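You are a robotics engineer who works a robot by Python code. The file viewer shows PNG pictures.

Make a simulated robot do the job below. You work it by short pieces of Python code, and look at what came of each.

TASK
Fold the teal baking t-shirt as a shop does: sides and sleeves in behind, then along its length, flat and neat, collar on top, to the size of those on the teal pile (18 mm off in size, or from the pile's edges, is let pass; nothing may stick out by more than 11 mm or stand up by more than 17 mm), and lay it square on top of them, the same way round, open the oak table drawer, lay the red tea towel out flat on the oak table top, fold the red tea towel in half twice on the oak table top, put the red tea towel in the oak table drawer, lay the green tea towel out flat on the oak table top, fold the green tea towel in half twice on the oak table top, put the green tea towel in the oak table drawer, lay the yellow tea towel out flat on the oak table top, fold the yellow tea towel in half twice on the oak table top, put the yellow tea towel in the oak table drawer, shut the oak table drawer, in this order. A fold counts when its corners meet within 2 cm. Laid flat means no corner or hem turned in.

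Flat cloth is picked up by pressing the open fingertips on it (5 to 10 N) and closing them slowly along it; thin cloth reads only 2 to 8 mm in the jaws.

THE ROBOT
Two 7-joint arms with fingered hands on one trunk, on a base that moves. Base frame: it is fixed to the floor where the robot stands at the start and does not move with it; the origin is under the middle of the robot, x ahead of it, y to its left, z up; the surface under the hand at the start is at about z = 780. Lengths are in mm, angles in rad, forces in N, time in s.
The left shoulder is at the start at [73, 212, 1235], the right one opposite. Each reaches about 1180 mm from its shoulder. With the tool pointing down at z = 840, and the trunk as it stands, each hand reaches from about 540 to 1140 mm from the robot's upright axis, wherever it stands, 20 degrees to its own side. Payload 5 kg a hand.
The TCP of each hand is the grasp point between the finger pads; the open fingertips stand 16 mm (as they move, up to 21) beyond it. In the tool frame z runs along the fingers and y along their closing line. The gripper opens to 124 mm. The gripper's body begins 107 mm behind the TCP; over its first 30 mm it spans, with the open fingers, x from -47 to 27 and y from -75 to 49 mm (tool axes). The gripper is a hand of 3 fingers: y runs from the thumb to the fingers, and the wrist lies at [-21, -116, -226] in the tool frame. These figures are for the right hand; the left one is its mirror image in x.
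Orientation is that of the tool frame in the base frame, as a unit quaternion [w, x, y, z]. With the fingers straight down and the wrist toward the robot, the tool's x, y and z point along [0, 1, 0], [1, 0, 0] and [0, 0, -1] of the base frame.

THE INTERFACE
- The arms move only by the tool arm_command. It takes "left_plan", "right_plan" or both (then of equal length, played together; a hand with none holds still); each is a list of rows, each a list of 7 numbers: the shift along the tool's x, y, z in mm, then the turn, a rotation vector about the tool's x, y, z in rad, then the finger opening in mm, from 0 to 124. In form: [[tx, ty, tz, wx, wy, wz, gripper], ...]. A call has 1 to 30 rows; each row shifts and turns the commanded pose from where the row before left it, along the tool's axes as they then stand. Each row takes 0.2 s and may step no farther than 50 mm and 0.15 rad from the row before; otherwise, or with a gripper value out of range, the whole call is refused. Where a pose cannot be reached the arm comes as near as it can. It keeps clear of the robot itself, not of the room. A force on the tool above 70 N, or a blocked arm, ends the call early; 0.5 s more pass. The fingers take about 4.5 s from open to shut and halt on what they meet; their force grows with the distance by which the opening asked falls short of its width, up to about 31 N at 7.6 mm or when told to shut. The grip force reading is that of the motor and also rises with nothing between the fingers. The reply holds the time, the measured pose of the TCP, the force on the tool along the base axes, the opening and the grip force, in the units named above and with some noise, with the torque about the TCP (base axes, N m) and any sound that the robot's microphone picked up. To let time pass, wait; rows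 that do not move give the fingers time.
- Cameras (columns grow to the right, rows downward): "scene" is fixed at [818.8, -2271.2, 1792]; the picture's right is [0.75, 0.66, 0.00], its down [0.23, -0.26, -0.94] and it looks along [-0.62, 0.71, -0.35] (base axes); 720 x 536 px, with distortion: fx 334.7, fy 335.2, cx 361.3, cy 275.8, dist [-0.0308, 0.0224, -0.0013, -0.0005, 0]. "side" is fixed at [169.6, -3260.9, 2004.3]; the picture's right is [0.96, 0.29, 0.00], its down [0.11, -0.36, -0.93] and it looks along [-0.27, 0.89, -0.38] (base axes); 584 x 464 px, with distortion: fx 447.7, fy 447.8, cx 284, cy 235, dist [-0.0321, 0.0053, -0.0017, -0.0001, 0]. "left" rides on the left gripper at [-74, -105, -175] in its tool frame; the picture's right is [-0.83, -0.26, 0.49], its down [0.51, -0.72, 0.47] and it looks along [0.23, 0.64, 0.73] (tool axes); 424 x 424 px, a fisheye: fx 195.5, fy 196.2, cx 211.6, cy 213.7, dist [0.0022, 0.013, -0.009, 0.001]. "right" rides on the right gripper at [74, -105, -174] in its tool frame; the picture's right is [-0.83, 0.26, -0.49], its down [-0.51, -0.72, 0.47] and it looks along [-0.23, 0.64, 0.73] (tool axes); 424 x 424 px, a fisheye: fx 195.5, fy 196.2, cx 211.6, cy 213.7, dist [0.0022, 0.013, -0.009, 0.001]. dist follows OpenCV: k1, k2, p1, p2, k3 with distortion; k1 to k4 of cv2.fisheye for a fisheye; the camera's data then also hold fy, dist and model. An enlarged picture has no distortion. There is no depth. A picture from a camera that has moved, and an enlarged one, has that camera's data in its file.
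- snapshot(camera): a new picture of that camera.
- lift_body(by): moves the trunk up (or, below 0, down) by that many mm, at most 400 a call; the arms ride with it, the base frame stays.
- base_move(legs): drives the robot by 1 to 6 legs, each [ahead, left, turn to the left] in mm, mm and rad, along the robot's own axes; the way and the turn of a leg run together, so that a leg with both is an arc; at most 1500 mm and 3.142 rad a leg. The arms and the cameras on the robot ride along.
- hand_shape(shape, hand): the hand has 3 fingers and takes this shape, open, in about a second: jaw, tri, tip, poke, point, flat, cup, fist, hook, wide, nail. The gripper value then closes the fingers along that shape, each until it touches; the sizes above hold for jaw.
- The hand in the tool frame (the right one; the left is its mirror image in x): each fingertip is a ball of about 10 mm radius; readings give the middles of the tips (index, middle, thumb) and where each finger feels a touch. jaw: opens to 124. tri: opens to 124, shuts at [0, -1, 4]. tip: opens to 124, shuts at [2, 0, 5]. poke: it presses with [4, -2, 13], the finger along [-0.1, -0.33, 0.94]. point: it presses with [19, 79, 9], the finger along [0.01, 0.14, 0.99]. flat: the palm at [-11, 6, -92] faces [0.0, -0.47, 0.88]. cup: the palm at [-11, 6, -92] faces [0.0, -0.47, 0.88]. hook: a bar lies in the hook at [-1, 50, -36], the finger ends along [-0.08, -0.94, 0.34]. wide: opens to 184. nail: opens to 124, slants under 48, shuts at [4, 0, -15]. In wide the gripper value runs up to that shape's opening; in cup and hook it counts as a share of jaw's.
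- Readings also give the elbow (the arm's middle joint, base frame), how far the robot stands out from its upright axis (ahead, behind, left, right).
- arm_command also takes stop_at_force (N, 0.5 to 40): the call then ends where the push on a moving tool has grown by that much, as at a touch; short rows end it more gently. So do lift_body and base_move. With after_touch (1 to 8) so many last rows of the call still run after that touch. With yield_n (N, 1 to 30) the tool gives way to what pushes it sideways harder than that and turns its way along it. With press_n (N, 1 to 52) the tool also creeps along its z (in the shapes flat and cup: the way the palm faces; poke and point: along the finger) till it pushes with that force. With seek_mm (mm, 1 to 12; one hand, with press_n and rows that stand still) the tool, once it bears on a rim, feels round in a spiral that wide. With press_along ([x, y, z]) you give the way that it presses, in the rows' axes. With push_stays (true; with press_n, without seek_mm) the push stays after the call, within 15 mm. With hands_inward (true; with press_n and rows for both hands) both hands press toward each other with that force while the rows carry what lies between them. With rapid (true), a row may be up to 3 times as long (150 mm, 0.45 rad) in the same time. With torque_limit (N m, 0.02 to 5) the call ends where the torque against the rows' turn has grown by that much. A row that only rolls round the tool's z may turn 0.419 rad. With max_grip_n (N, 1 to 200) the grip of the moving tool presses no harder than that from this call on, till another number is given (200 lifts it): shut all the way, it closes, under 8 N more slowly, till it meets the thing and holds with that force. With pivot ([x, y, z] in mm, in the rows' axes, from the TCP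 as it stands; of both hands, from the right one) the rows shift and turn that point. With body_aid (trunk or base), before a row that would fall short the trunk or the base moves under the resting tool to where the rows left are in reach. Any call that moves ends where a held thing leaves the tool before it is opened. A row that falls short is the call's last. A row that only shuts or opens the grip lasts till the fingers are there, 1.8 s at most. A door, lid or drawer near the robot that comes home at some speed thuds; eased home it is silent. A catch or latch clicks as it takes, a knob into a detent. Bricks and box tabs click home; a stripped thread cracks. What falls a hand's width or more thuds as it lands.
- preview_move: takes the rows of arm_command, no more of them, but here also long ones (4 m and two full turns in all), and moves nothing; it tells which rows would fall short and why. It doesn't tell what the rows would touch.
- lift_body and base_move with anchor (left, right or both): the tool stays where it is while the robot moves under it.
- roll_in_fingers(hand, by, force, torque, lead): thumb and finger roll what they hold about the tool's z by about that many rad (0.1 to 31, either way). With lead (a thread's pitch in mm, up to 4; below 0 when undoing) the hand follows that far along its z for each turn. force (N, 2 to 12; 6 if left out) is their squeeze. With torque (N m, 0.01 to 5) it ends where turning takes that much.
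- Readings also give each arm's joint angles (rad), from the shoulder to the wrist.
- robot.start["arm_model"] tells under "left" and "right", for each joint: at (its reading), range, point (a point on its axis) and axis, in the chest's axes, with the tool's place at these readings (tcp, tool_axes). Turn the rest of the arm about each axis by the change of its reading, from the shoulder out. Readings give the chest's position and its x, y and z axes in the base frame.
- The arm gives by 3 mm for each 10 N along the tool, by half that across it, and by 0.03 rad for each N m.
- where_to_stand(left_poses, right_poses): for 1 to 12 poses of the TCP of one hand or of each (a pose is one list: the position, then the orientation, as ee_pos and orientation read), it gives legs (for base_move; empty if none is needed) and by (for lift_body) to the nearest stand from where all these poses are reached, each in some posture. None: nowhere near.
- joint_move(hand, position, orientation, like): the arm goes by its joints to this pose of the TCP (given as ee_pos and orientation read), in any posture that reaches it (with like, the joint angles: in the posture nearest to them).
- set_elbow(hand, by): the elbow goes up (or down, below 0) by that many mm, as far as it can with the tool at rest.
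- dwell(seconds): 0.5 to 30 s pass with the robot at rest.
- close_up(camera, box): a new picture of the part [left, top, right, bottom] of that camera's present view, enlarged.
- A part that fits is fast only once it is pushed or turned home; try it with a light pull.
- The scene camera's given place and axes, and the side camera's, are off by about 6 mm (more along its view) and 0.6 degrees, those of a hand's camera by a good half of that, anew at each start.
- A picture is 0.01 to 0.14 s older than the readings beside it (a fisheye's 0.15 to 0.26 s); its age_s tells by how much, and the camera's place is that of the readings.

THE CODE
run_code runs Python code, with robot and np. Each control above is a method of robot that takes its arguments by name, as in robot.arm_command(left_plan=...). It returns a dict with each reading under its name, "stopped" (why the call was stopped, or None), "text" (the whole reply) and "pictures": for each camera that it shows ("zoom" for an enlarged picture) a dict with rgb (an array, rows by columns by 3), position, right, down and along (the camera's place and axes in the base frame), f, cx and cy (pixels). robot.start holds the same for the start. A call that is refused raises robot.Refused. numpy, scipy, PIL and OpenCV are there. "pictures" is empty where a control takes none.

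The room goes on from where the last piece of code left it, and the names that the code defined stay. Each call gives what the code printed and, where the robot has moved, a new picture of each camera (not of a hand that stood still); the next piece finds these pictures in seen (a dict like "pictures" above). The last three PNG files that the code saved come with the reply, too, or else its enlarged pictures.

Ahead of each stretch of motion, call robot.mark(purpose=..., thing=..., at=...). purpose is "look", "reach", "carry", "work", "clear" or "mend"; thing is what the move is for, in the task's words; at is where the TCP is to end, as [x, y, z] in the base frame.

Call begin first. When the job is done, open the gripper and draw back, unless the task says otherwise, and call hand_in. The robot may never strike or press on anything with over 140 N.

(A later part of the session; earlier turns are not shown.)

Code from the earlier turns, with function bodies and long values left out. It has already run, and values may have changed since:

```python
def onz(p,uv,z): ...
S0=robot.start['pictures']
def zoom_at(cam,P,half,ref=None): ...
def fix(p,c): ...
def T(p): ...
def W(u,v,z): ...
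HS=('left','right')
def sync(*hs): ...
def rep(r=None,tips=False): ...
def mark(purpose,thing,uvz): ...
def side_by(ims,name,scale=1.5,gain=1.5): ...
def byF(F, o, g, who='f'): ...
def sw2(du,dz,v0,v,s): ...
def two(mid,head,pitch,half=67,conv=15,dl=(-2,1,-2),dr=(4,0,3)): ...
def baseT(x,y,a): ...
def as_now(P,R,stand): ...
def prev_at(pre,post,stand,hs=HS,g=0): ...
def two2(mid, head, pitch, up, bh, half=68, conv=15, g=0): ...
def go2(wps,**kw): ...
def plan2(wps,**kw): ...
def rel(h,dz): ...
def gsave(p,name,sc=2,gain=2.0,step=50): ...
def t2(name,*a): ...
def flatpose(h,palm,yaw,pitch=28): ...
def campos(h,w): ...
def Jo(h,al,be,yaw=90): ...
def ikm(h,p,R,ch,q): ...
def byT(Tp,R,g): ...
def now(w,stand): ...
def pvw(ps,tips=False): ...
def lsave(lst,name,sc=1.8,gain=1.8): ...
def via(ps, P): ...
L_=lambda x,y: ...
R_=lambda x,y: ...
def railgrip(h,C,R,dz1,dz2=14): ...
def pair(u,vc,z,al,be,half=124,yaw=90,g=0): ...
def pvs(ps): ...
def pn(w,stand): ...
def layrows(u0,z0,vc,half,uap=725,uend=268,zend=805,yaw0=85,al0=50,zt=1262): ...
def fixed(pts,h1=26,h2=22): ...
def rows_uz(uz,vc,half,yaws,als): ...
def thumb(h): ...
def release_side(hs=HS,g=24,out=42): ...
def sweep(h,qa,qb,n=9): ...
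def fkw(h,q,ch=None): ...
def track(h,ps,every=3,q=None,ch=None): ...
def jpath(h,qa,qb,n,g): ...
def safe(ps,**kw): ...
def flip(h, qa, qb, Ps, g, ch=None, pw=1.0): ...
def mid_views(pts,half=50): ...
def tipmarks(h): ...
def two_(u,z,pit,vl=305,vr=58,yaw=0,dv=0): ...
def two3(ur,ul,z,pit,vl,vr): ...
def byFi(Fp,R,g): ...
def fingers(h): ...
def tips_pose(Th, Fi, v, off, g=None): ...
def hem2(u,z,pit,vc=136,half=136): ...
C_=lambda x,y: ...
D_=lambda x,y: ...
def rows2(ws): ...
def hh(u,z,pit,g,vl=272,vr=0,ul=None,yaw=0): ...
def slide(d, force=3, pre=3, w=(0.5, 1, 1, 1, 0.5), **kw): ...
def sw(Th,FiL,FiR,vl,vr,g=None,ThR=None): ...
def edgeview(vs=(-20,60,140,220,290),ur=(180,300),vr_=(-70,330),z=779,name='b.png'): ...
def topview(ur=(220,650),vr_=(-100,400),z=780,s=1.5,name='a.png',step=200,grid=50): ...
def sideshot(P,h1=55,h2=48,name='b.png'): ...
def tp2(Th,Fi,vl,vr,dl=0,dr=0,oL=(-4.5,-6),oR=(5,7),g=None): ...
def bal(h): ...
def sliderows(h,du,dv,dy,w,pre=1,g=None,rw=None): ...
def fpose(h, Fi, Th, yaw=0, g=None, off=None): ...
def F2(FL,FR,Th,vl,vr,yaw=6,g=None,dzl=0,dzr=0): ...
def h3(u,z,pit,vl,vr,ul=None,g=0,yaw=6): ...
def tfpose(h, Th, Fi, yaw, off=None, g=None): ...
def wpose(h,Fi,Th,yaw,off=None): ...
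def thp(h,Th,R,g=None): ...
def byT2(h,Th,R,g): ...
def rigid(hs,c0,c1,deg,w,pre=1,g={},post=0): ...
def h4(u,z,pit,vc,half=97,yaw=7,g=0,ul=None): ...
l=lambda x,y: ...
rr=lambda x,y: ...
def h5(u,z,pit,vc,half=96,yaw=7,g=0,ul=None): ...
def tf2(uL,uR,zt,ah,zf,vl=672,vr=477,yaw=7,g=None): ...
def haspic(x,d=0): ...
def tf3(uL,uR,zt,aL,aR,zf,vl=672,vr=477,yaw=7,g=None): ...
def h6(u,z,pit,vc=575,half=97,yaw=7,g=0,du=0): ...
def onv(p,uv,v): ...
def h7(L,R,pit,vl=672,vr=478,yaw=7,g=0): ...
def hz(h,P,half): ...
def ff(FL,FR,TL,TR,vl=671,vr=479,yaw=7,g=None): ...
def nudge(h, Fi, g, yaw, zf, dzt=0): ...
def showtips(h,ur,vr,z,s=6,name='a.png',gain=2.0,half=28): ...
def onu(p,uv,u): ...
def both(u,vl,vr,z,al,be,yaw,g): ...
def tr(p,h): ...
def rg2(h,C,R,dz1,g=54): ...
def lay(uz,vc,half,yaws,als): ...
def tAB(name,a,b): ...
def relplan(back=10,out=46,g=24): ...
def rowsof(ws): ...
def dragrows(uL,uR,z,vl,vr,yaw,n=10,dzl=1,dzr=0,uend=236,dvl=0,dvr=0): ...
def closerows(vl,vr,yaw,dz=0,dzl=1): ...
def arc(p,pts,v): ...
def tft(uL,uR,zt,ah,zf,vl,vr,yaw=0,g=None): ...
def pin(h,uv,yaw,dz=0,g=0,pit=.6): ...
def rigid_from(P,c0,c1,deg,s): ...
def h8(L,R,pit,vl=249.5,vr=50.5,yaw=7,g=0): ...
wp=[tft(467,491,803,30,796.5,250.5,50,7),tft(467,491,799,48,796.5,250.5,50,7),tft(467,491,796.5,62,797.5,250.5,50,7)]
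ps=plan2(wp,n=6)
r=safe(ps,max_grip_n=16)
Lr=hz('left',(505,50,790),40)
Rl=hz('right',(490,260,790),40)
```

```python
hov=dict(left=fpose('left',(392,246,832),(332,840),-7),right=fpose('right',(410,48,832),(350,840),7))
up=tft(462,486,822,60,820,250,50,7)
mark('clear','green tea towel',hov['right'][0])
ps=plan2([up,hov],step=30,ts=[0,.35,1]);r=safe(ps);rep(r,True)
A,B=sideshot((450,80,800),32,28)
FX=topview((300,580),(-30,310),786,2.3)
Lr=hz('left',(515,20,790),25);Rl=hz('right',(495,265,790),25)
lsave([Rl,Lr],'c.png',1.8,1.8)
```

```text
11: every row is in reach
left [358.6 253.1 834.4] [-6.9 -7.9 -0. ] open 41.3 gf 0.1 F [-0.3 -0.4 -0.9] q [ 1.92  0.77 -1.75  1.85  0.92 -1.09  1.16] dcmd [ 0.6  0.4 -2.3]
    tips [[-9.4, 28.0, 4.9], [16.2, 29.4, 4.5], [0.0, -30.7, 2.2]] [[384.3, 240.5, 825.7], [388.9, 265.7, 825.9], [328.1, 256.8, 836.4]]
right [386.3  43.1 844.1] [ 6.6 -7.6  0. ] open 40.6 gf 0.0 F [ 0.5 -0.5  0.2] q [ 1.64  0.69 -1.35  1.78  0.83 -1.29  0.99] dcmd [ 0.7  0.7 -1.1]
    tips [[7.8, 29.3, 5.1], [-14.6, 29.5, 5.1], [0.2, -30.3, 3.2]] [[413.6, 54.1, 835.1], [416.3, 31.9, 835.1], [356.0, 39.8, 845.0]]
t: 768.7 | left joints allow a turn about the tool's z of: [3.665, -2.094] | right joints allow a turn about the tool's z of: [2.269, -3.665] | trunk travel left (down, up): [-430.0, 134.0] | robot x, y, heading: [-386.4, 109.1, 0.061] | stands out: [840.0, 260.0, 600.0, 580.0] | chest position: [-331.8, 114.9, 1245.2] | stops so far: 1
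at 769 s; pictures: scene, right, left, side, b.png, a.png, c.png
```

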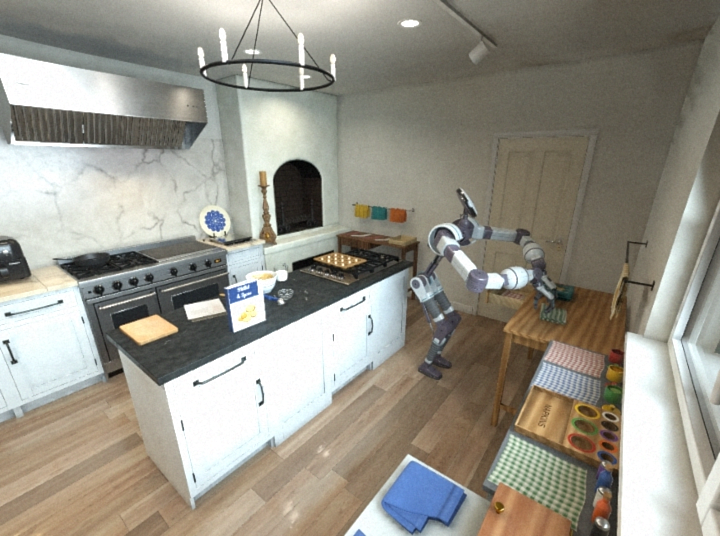

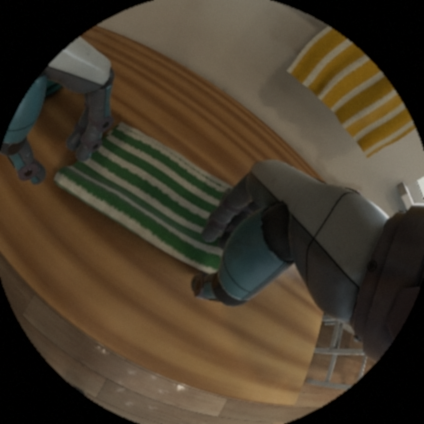

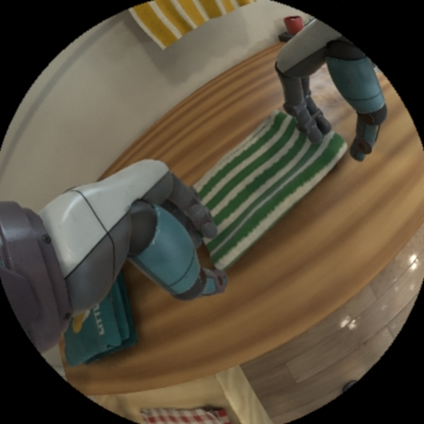

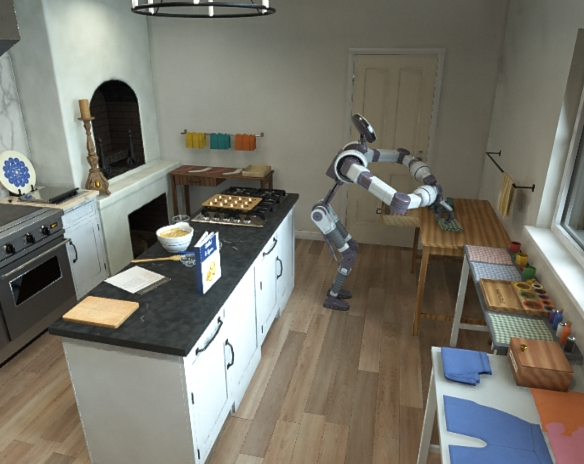

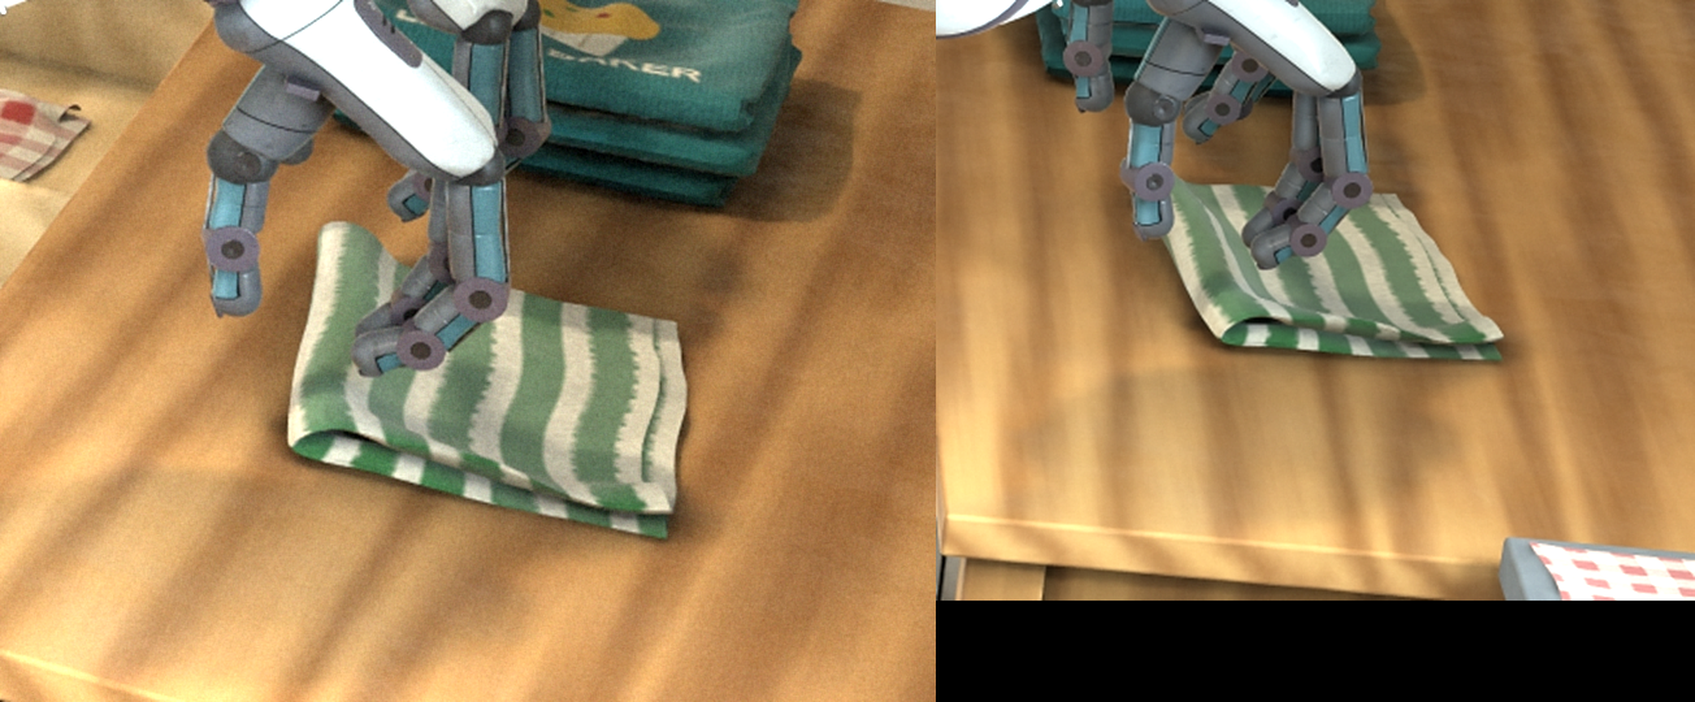

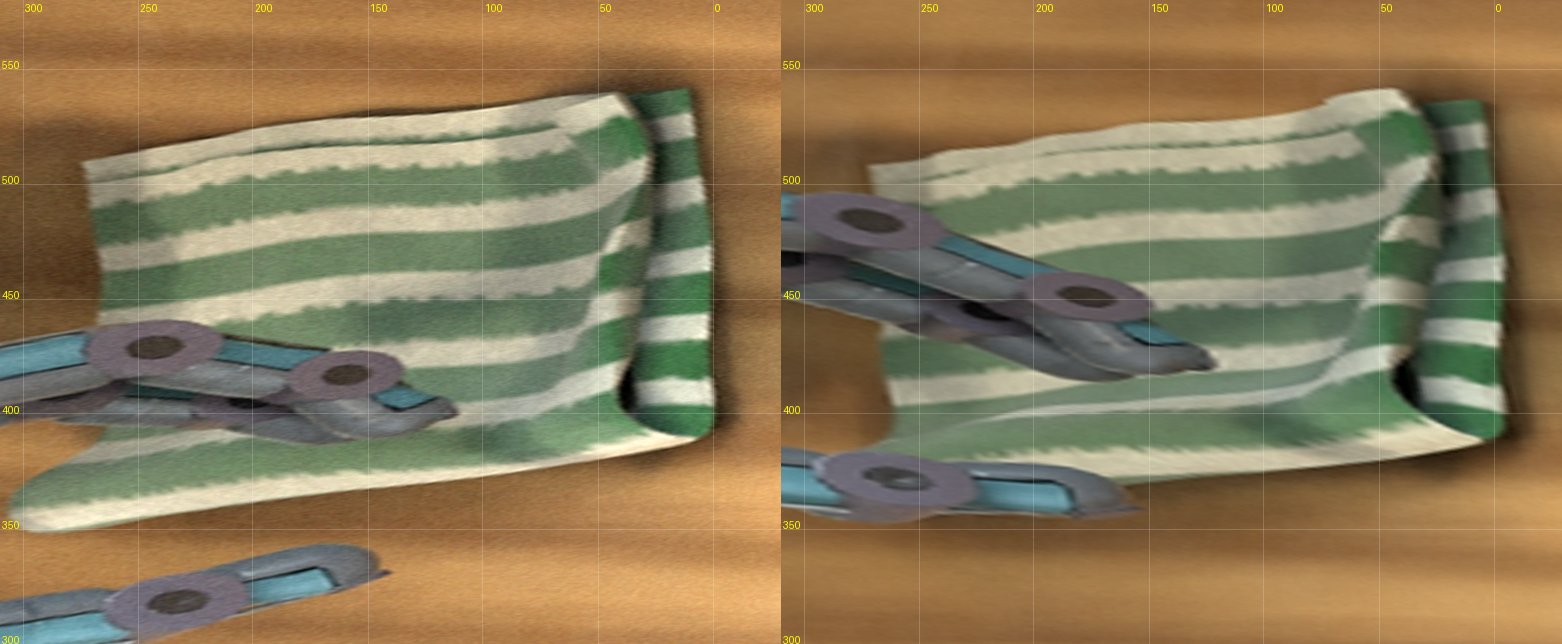

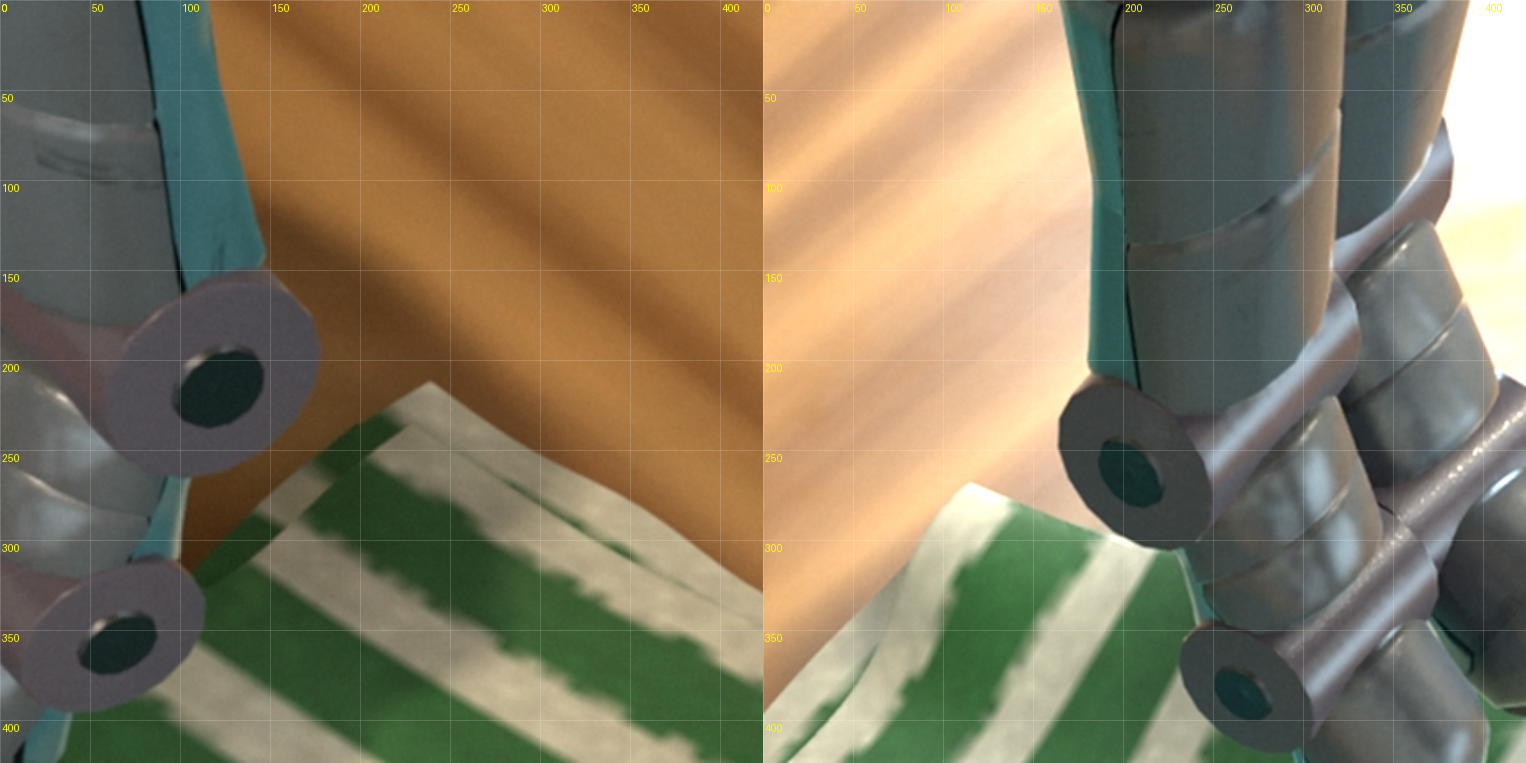

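```python
rep()
for n,a,b in [('R upper',(672,513),(1503,339)),('R lower',(667,537),(1502,360)),('L inner top',(677,321),(1396,194)),('foldR',(291,445),(1222,340))]: tAB(n,a,b)
Rt=tr(Rl,'right')
print('outer top',T(onz(Rt,(226,234),786)).round(1),'inner top',T(onz(Rt,(239,211),784)).round(1))
A2=fix(zoom_at('scene',W(495,268,784),12,S0['scene']),'scene');B2=fix(zoom_at('side',W(495,268,784),10,S0['side']),'side')
side_by([A2,B2],'b.png',1.2,1.8)
Ll=hz('left',(500,270,786),30);lsave([Ll],'a.png',1.8,1.8)
```

```text
left [358.6 253.1 834.4] [-6.9 -7.9 -0. ] open 41.3 gf 0.1 F [-0.3 -0.4 -0.9] q [ 1.92  0.77 -1.75  1.85  0.92 -1.09  1.16] dcmd [ 0.6  0.4 -2.3]
right [386.3  43.1 844.1] [ 6.6 -7.6  0. ] open 40.6 gf 0.0 F [ 0.5 -0.5  0.2] q [ 1.64  0.69 -1.35  1.78  0.83 -1.29  0.99] dcmd [ 0.7  0.7 -1.1]
R upper [540.5  37.  786.9] [0.1, 0.1]
R lower [541.   33.1 776.3] [0.4, 0.4]
L inner top [510.1 281.7 782.5] [0.5, 0.5]
foldR [390.2   5.7 785.6] [1.1, 1.1]
outer top [494.7 265.7 786. ] inner top [505.5 270.6 784. ]
at 769 s; pictures: b.png, a.png
```

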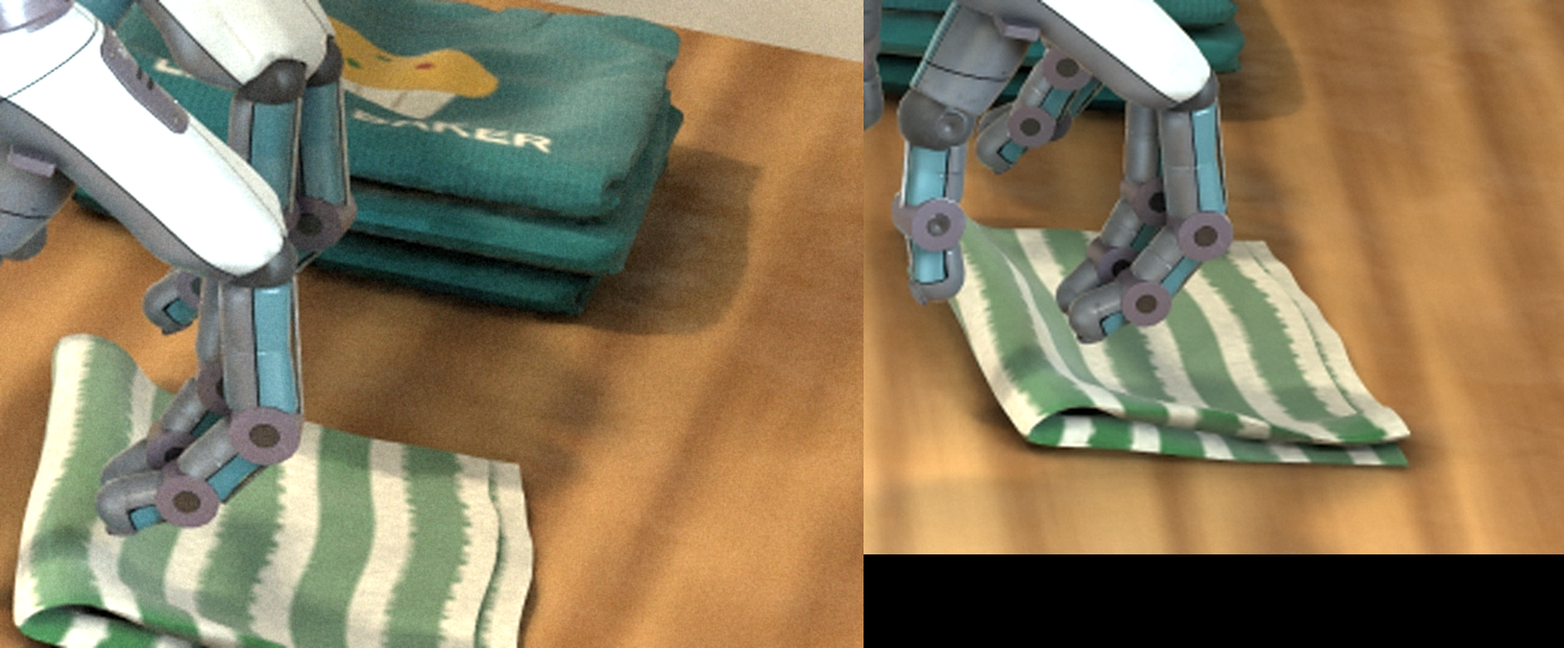

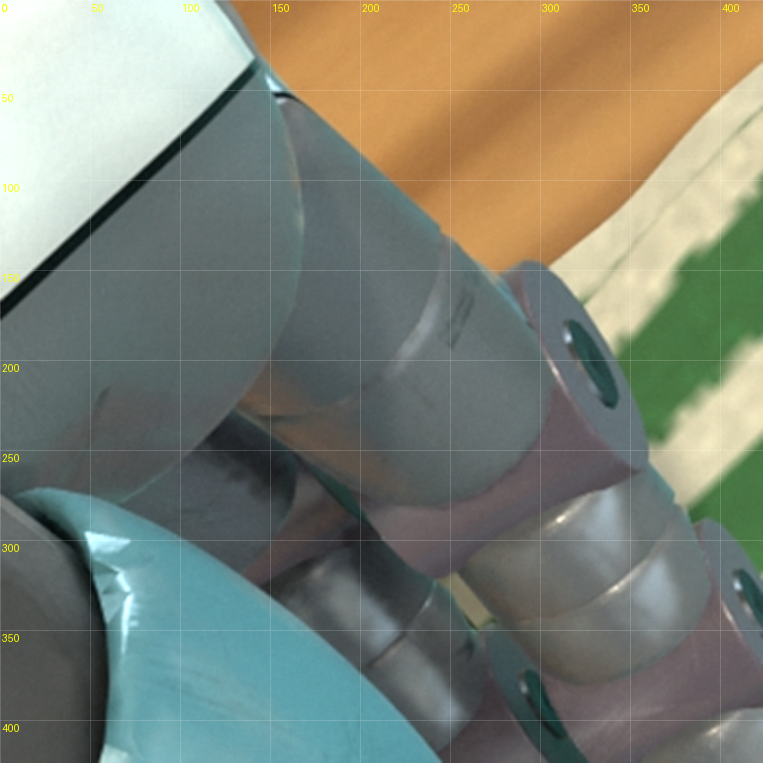

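```python
def F3(uL,uR,z,back,zt,vl,vr,yaw=7,dzl=1,dzr=0): return dict(left=fpose('left',(uL,vl,z+dzl),(uL-back,zt+dzl),-yaw),right=fpose('right',(uR,vr,z+dzr),(uR-back,zt+dzr),yaw))
low=F3(393,415,793,60,802,245,47)
mark('reach','green tea towel',low['right'][0])
r=safe(plan2([low],n=5));rep(r,True)
A,B=sideshot((450,80,800),32,28)
FX=topview((300,580),(-30,310),786,2.3)
```

```text
5: every row is in reach
left [359.4 252.4 797.2] [-6.8 -8.7 -0. ] open 41.8 gf 0.0 F [-0.3 -0.6  0.6] q [ 1.88  0.74 -1.77  1.81  0.9  -1.06  1.17] dcmd [ 0.3  0.8 -2. ]
    tips [[-9.4, 28.0, 4.9], [16.2, 29.4, 4.5], [0.0, -30.7, 2.2]] [[385.0, 239.9, 788.1], [389.5, 265.1, 788.3], [328.9, 256.1, 799.7]]
right [390.9  42.8 806. ] [ 6.7 -8.4  0.2] open 41.4 gf 0.1 F [ 0.3 -0.9  2. ] q [ 1.6   0.67 -1.36  1.73  0.81 -1.25  0.98] dcmd [ 0.3  1.4 -0.7]
    tips [[7.7, 30.7, 4.5], [-15.2, 29.6, 4.7], [0.2, -30.3, 3.2]] [[419.5, 53.9, 797.1], [421.0, 31.1, 797.0], [360.6, 39.5, 807.2]]
t: 770.3 | left joints allow a turn about the tool's z of: [3.665, -2.094] | right joints allow a turn about the tool's z of: [2.269, -3.491] | trunk travel left (down, up): [-430.0, 134.0] | robot x, y, heading: [-386.4, 109.1, 0.061] | stands out: [850.0, 260.0, 590.0, 570.0] | chest position: [-332.1, 114.9, 1244.7] | stops so far: 1
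at 770 s; pictures: scene, right, left, side, b.png, a.png
```

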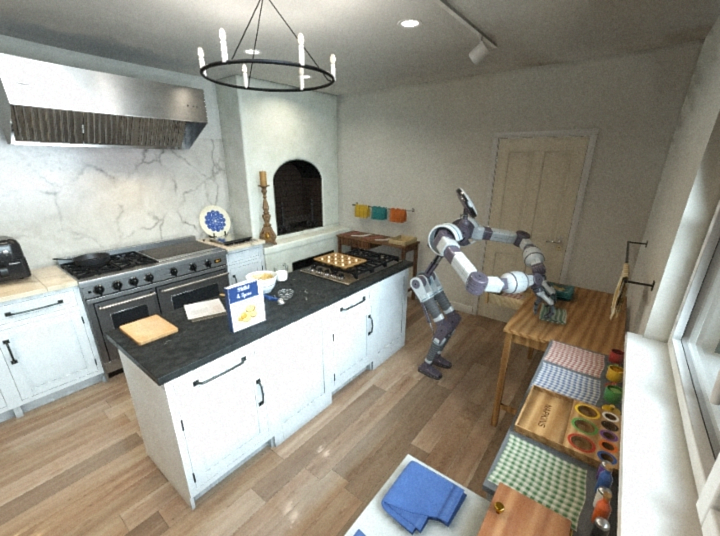

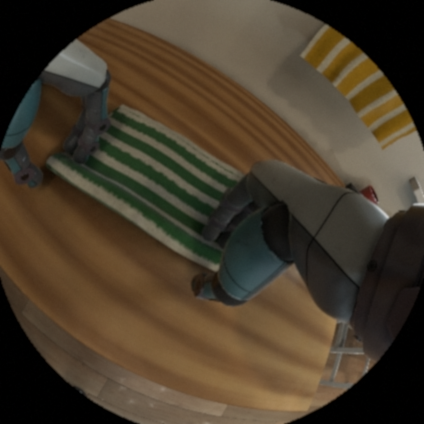

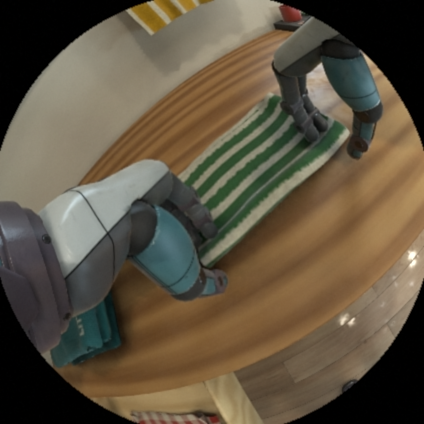

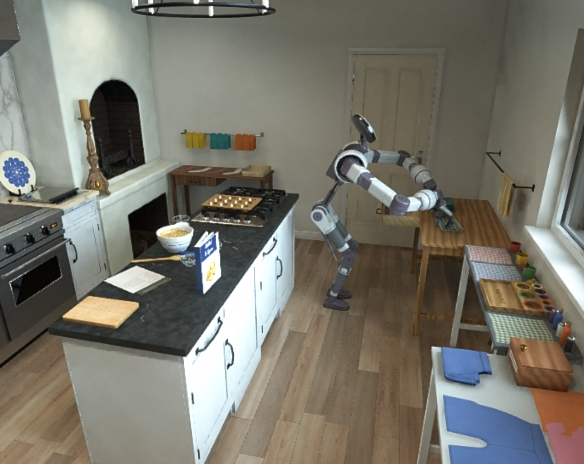

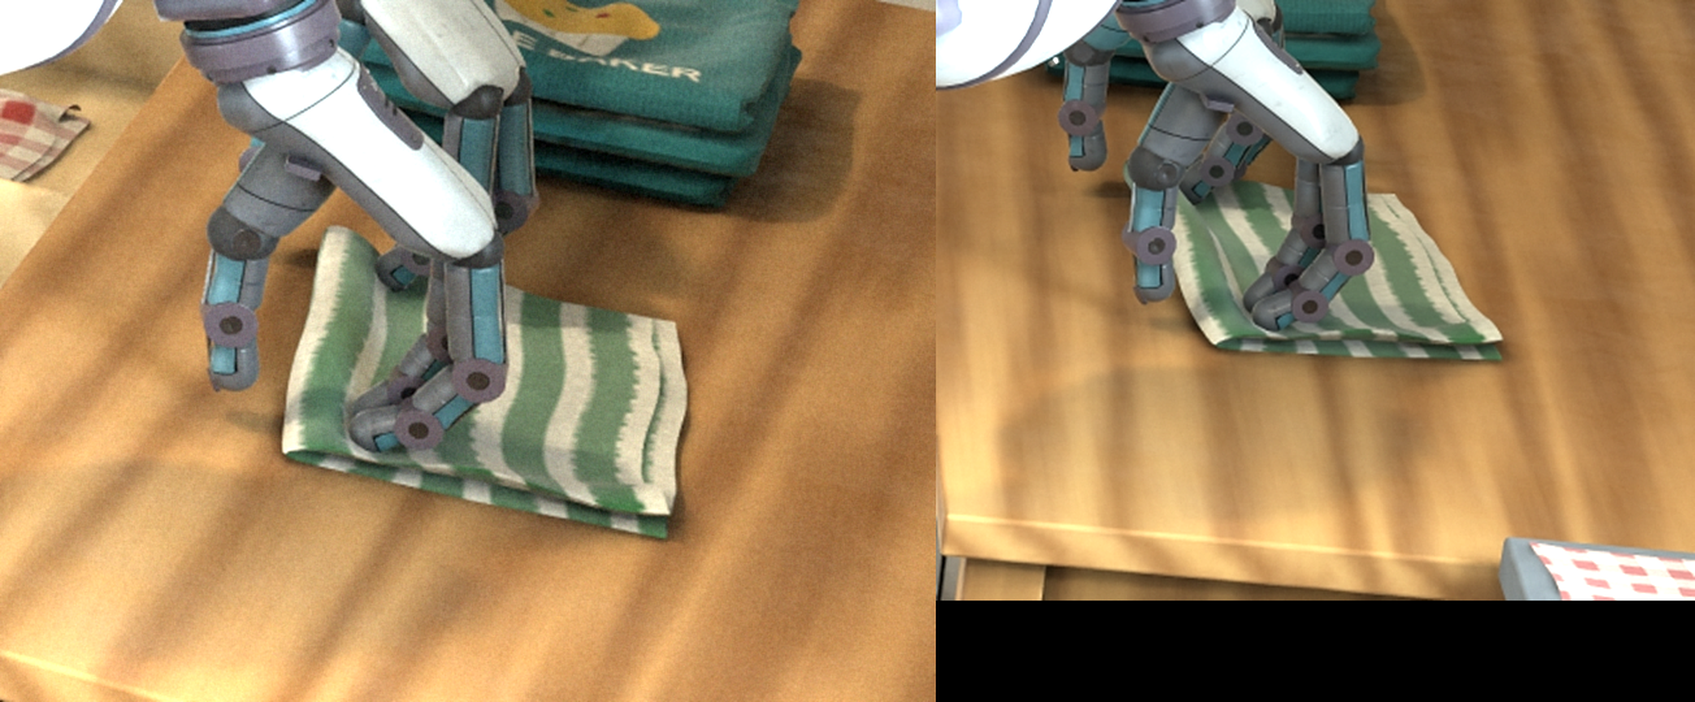

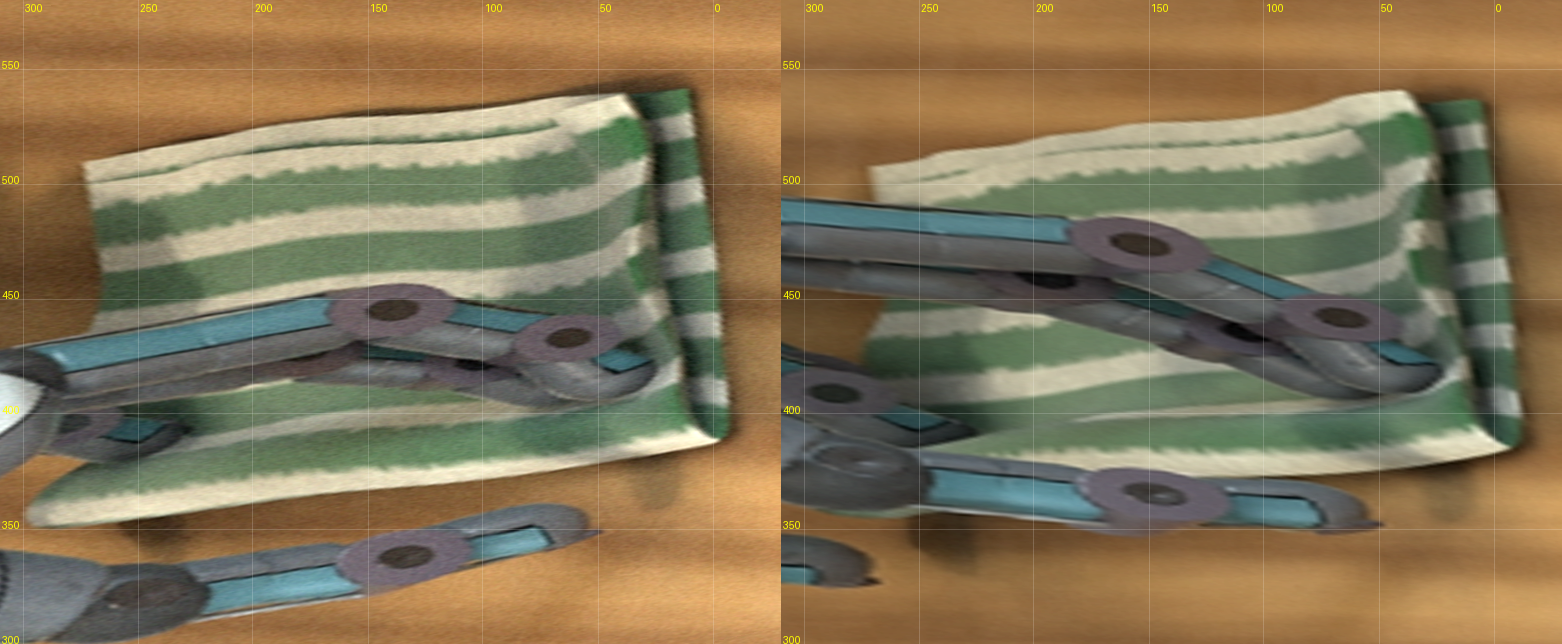

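```python
sync()
mark('carry','green tea towel',(252,43,805))
r=slide({'left':(-116,0,0),'right':(-139,-1,0)},force=3.5,pre=2,w=(.4,.8,1,1,1,1,.8,.4));rep(r,True)
A,B=sideshot((310,80,800),32,28)
FX=topview((180,460),(-30,310),786,2.3)
```

```text
left [243.5 252.7 796.7] [-6.9 -8.4 -0.2] open 42.6 gf 0.0 F [ 1.4 -0.8  4.6] q [ 1.81  0.86 -1.75  2.11  0.74 -1.18  1.34] dcmd [0. 0. 0.]
    tips [[-8.3, 30.6, 4.0], [15.4, 30.0, 4.9], [0.0, -30.7, 2.2]] [[272.0, 240.9, 788.3], [274.1, 264.5, 787.4], [213.0, 256.4, 799.0]]
right [251.7  41.  805.6] [ 6.7 -8.3  0.2] open 41.4 gf 0.0 F [ 0.3 -0.1  1. ] q [ 1.48  0.81 -1.35  2.09  0.68 -1.38  1.17] dcmd [0. 0. 0.]
    tips [[7.6, 28.6, 4.9], [-15.2, 29.6, 4.7], [0.2, -30.3, 3.2]] [[278.3, 51.7, 796.7], [281.9, 29.2, 796.6], [221.5, 37.6, 806.8]]
t: 772.8 | left joints allow a turn about the tool's z of: [4.014, -1.745] | right joints allow a turn about the tool's z of: [1.745, -4.014] | trunk travel left (down, up): [-430.0, 134.0] | robot x, y, heading: [-386.4, 109.1, 0.061] | stands out: [710.0, 260.0, 630.0, 620.0] | chest position: [-332.1, 114.8, 1244.7] | stops so far: 1
at 773 s; pictures: scene, right, left, side, b.png, a.png
```

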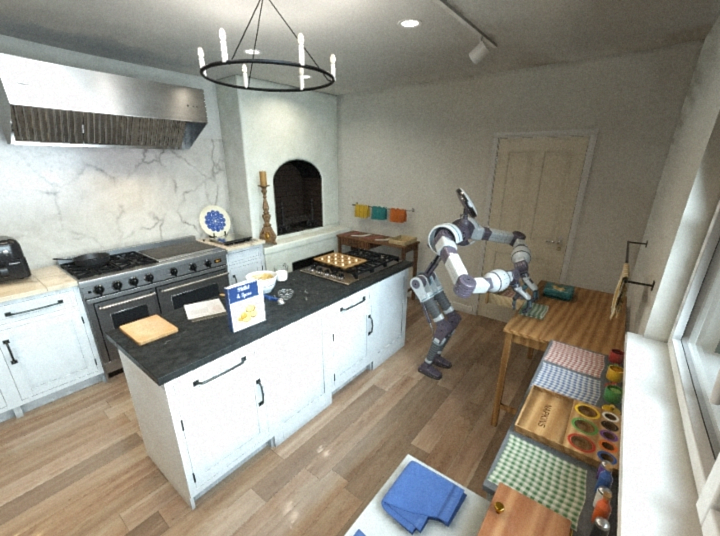

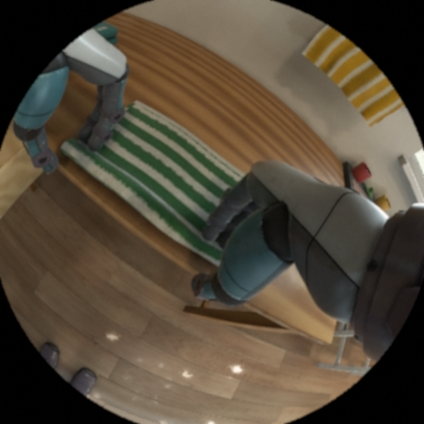

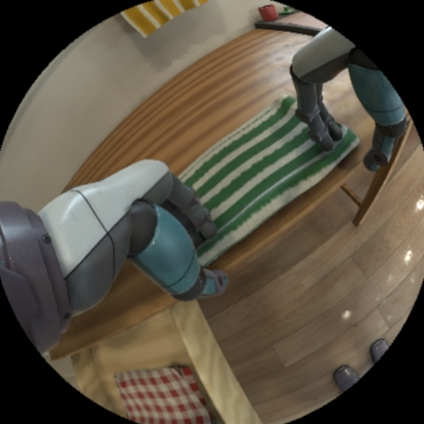

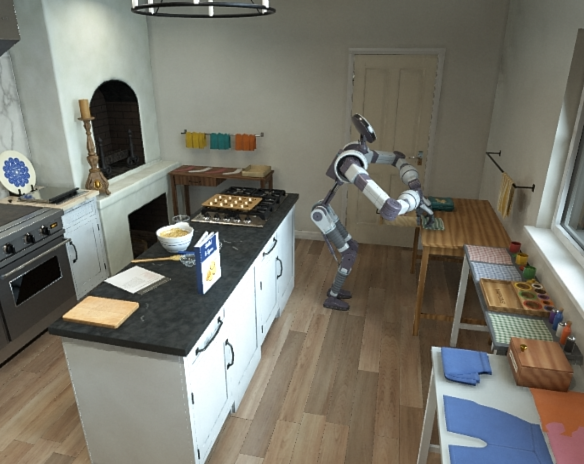

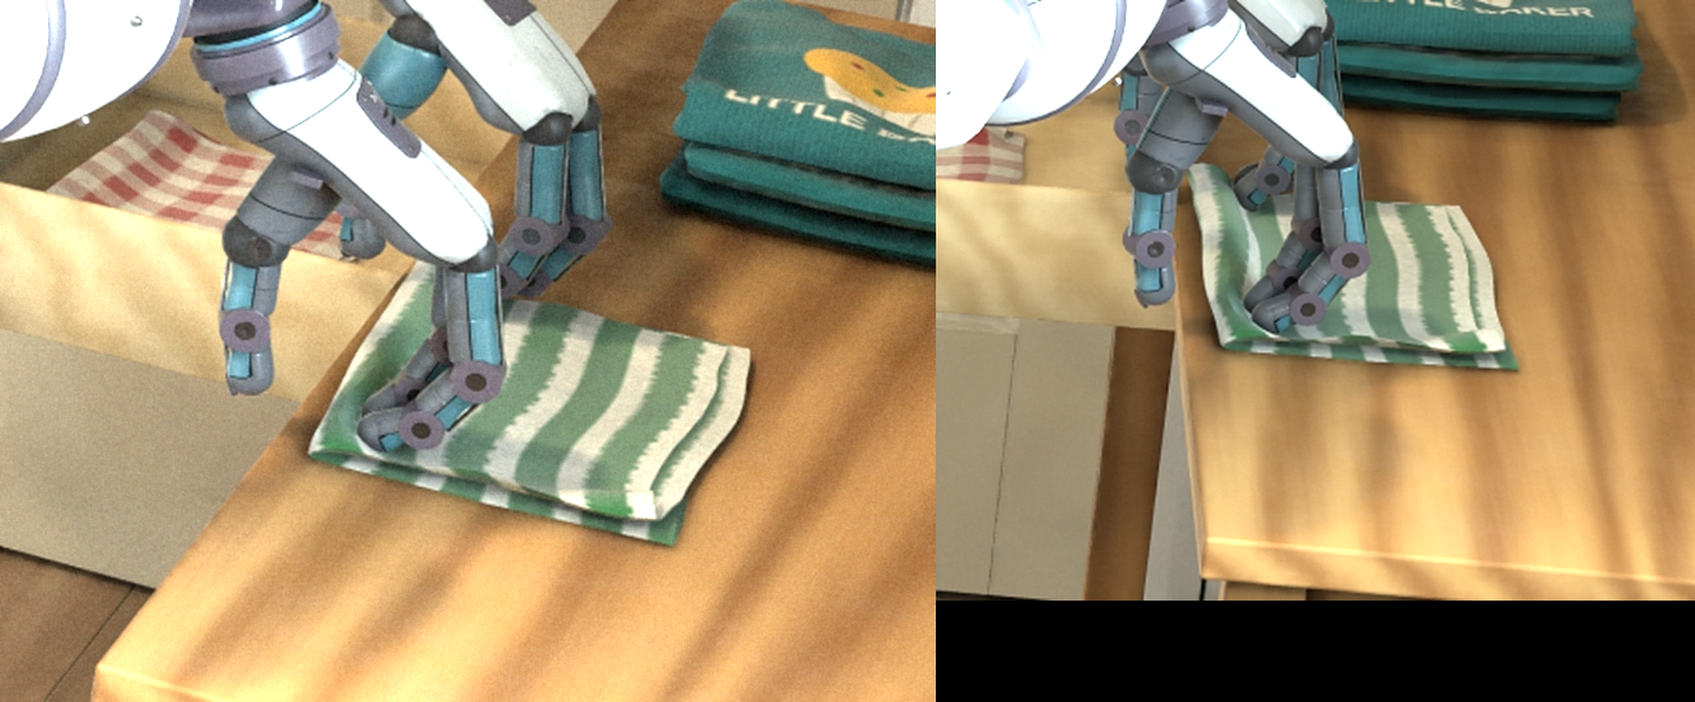

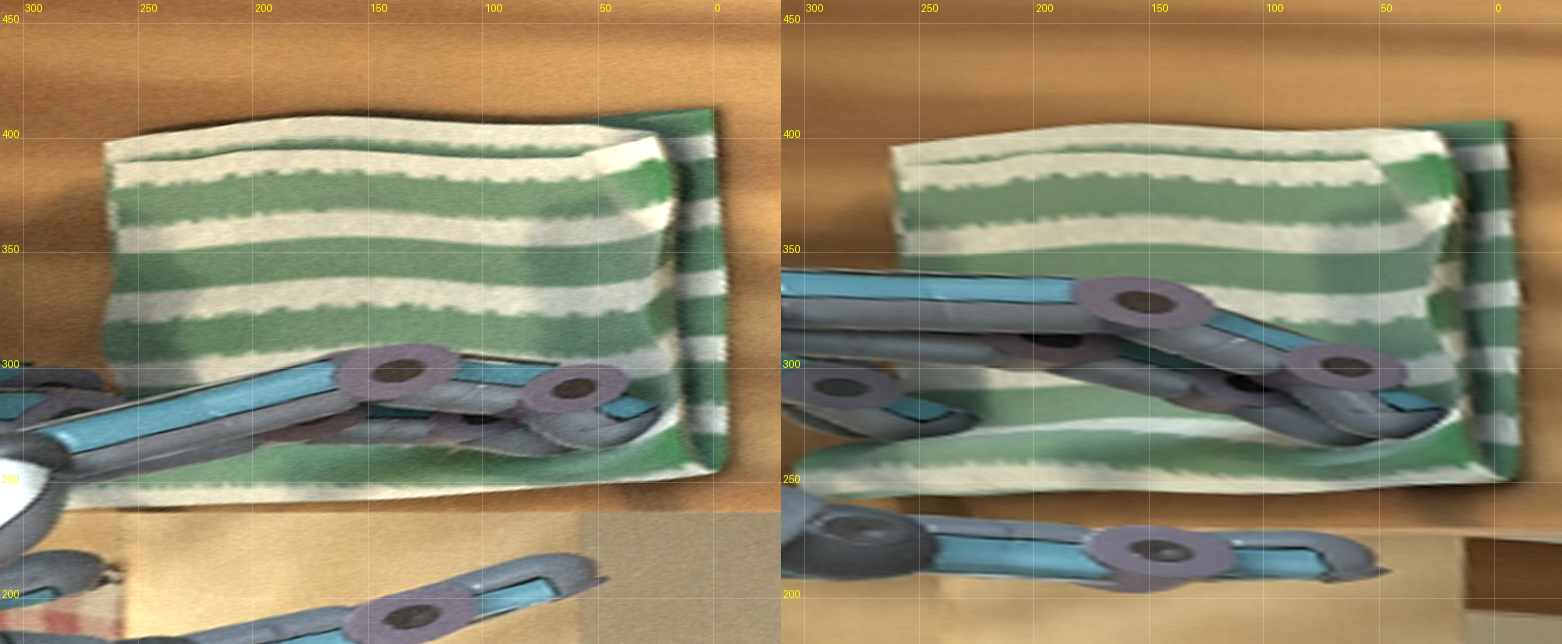

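```python
vl,vr=249,43.5
ws=[]
for x in (.15,.38,.62,.85,1):
    ws.append(F2((277.5-4*x,792.5),(275-3*x,792),(216-1*x,802-42*x),vl,vr,7,dzl=1))
ps=rowsof(ws);d=dragrows(273.5,272,792.5,vl,vr,7,n=8,dzr=-.5)
ps={h:ps[h]+d[h] for h in HS}
mark('work','green tea towel',(227,42,785))
r=safe(ps);rep(r,True)
Lr=hz('left',(225,45,780),35);Rl=hz('right',(225,250,780),35)
lsave([Rl,Lr],'a.png',1.8,1.6)
A,B=sideshot((280,80,800),32,28)
```

```text
13: every row is in reach
Traceback (most recent call last):
  File "code291", line 8, in <module>
    r=safe(ps);rep(r,True)
  File "code117", line 13, in safe
    return play(ps,**kw)
  File "code9", line 54, in play
    r=upd(robot.arm_command(**a,**kw))
          ~~~~~~~~~~~~~~~~~^^^^^^^^^^
Refused: row 2 steps farther than a row can; nothing moved
at 773 s; pictures: scene, side
```

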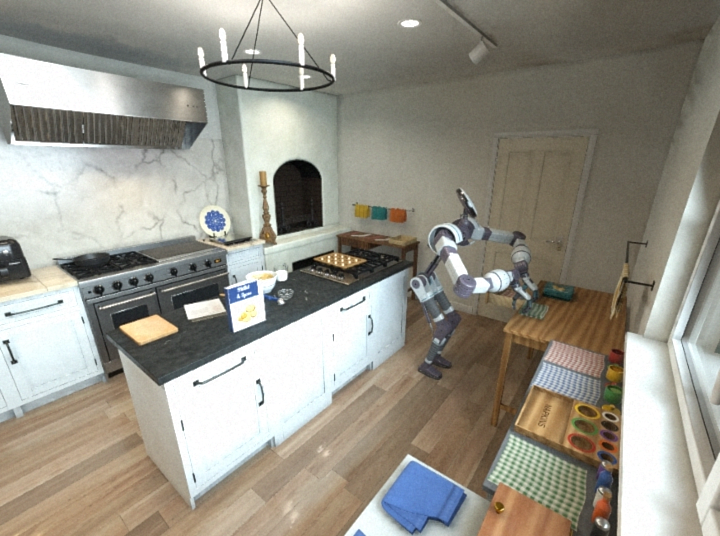

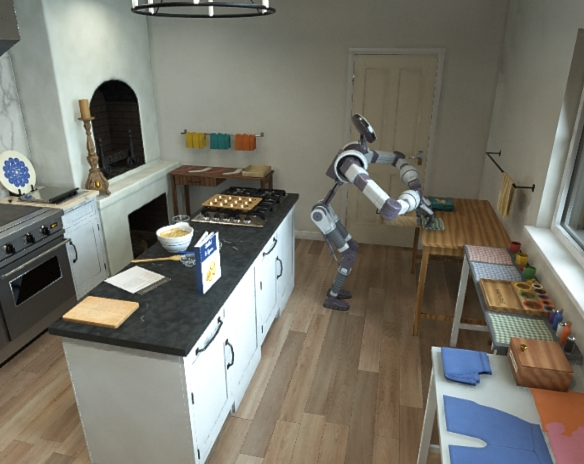

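```python
def swing(uL,uR,vl,vr,z=792.5,dzr=-.5,du=4):
    return rowsof([F2((uL-du*x,z),(uR-du*x,z),(216-1*x,802-42*x),vl,vr,7,dzl=1,dzr=dzr) for x in (.12,.29,.46,.64,.82,1)])
ps=swing(277.5,275.5,vl,vr);d=dragrows(273.5,271.5,792.5,vl,vr,7,n=8,dzr=-.5)
ps={h:ps[h]+d[h] for h in HS}
mark('work','green tea towel',(227,42,785))
r=safe(ps);rep(r,True)
Lr=hz('left',(225,45,780),35);Rl=hz('right',(225,250,780),35)
lsave([Rl,Lr],'a.png',1.8,1.6)
A,B=sideshot((280,80,800),32,28)
```

```text
14: every row is in reach
left [217.6 253.3 775.1] [-7.5 56.2  0.4] open 23.7 gf 5.4 F [ 1.  -0.9  1.6] q [ 1.32  0.89 -1.89  2.12 -1.06 -1.43  1.99] dcmd [ 0.1 -0.4 -0.9]
    tips [[-8.8, 19.8, 4.7], [15.2, 20.3, 5.3], [-1.1, -18.6, 2.8]] [[231.3, 242.7, 788.9], [235.1, 266.4, 789.1], [209.5, 253.3, 758.1]]
right [227.2  40.7 783.4] [ 7.5 56.9 -0.6] open 18.2 gf 0.0 F [ 0.1 -0.2  1.7] q [ 1.01  0.87 -1.5   2.11 -1.12 -1.26  1.84] dcmd [0.2 0.9 0.4]
    tips [[8.0, 19.2, 3.8], [-15.2, 20.7, 4.6], [-0.4, -20.1, 4.2]] [[239.8, 50.4, 797.4], [244.1, 27.5, 798.3], [219.8, 39.3, 764.3]]
t: 776.1 | left joints allow a turn about the tool's z of: [4.887, -3.316] | right joints allow a turn about the tool's z of: [3.316, -4.887] | trunk travel left (down, up): [-430.0, 134.0] | robot x, y, heading: [-386.4, 109.1, 0.061] | stands out: [640.0, 260.0, 650.0, 630.0] | chest position: [-331.4, 114.9, 1244.0] | stops so far: 1
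at 776 s; pictures: scene, right, left, side, a.png, b.png
```

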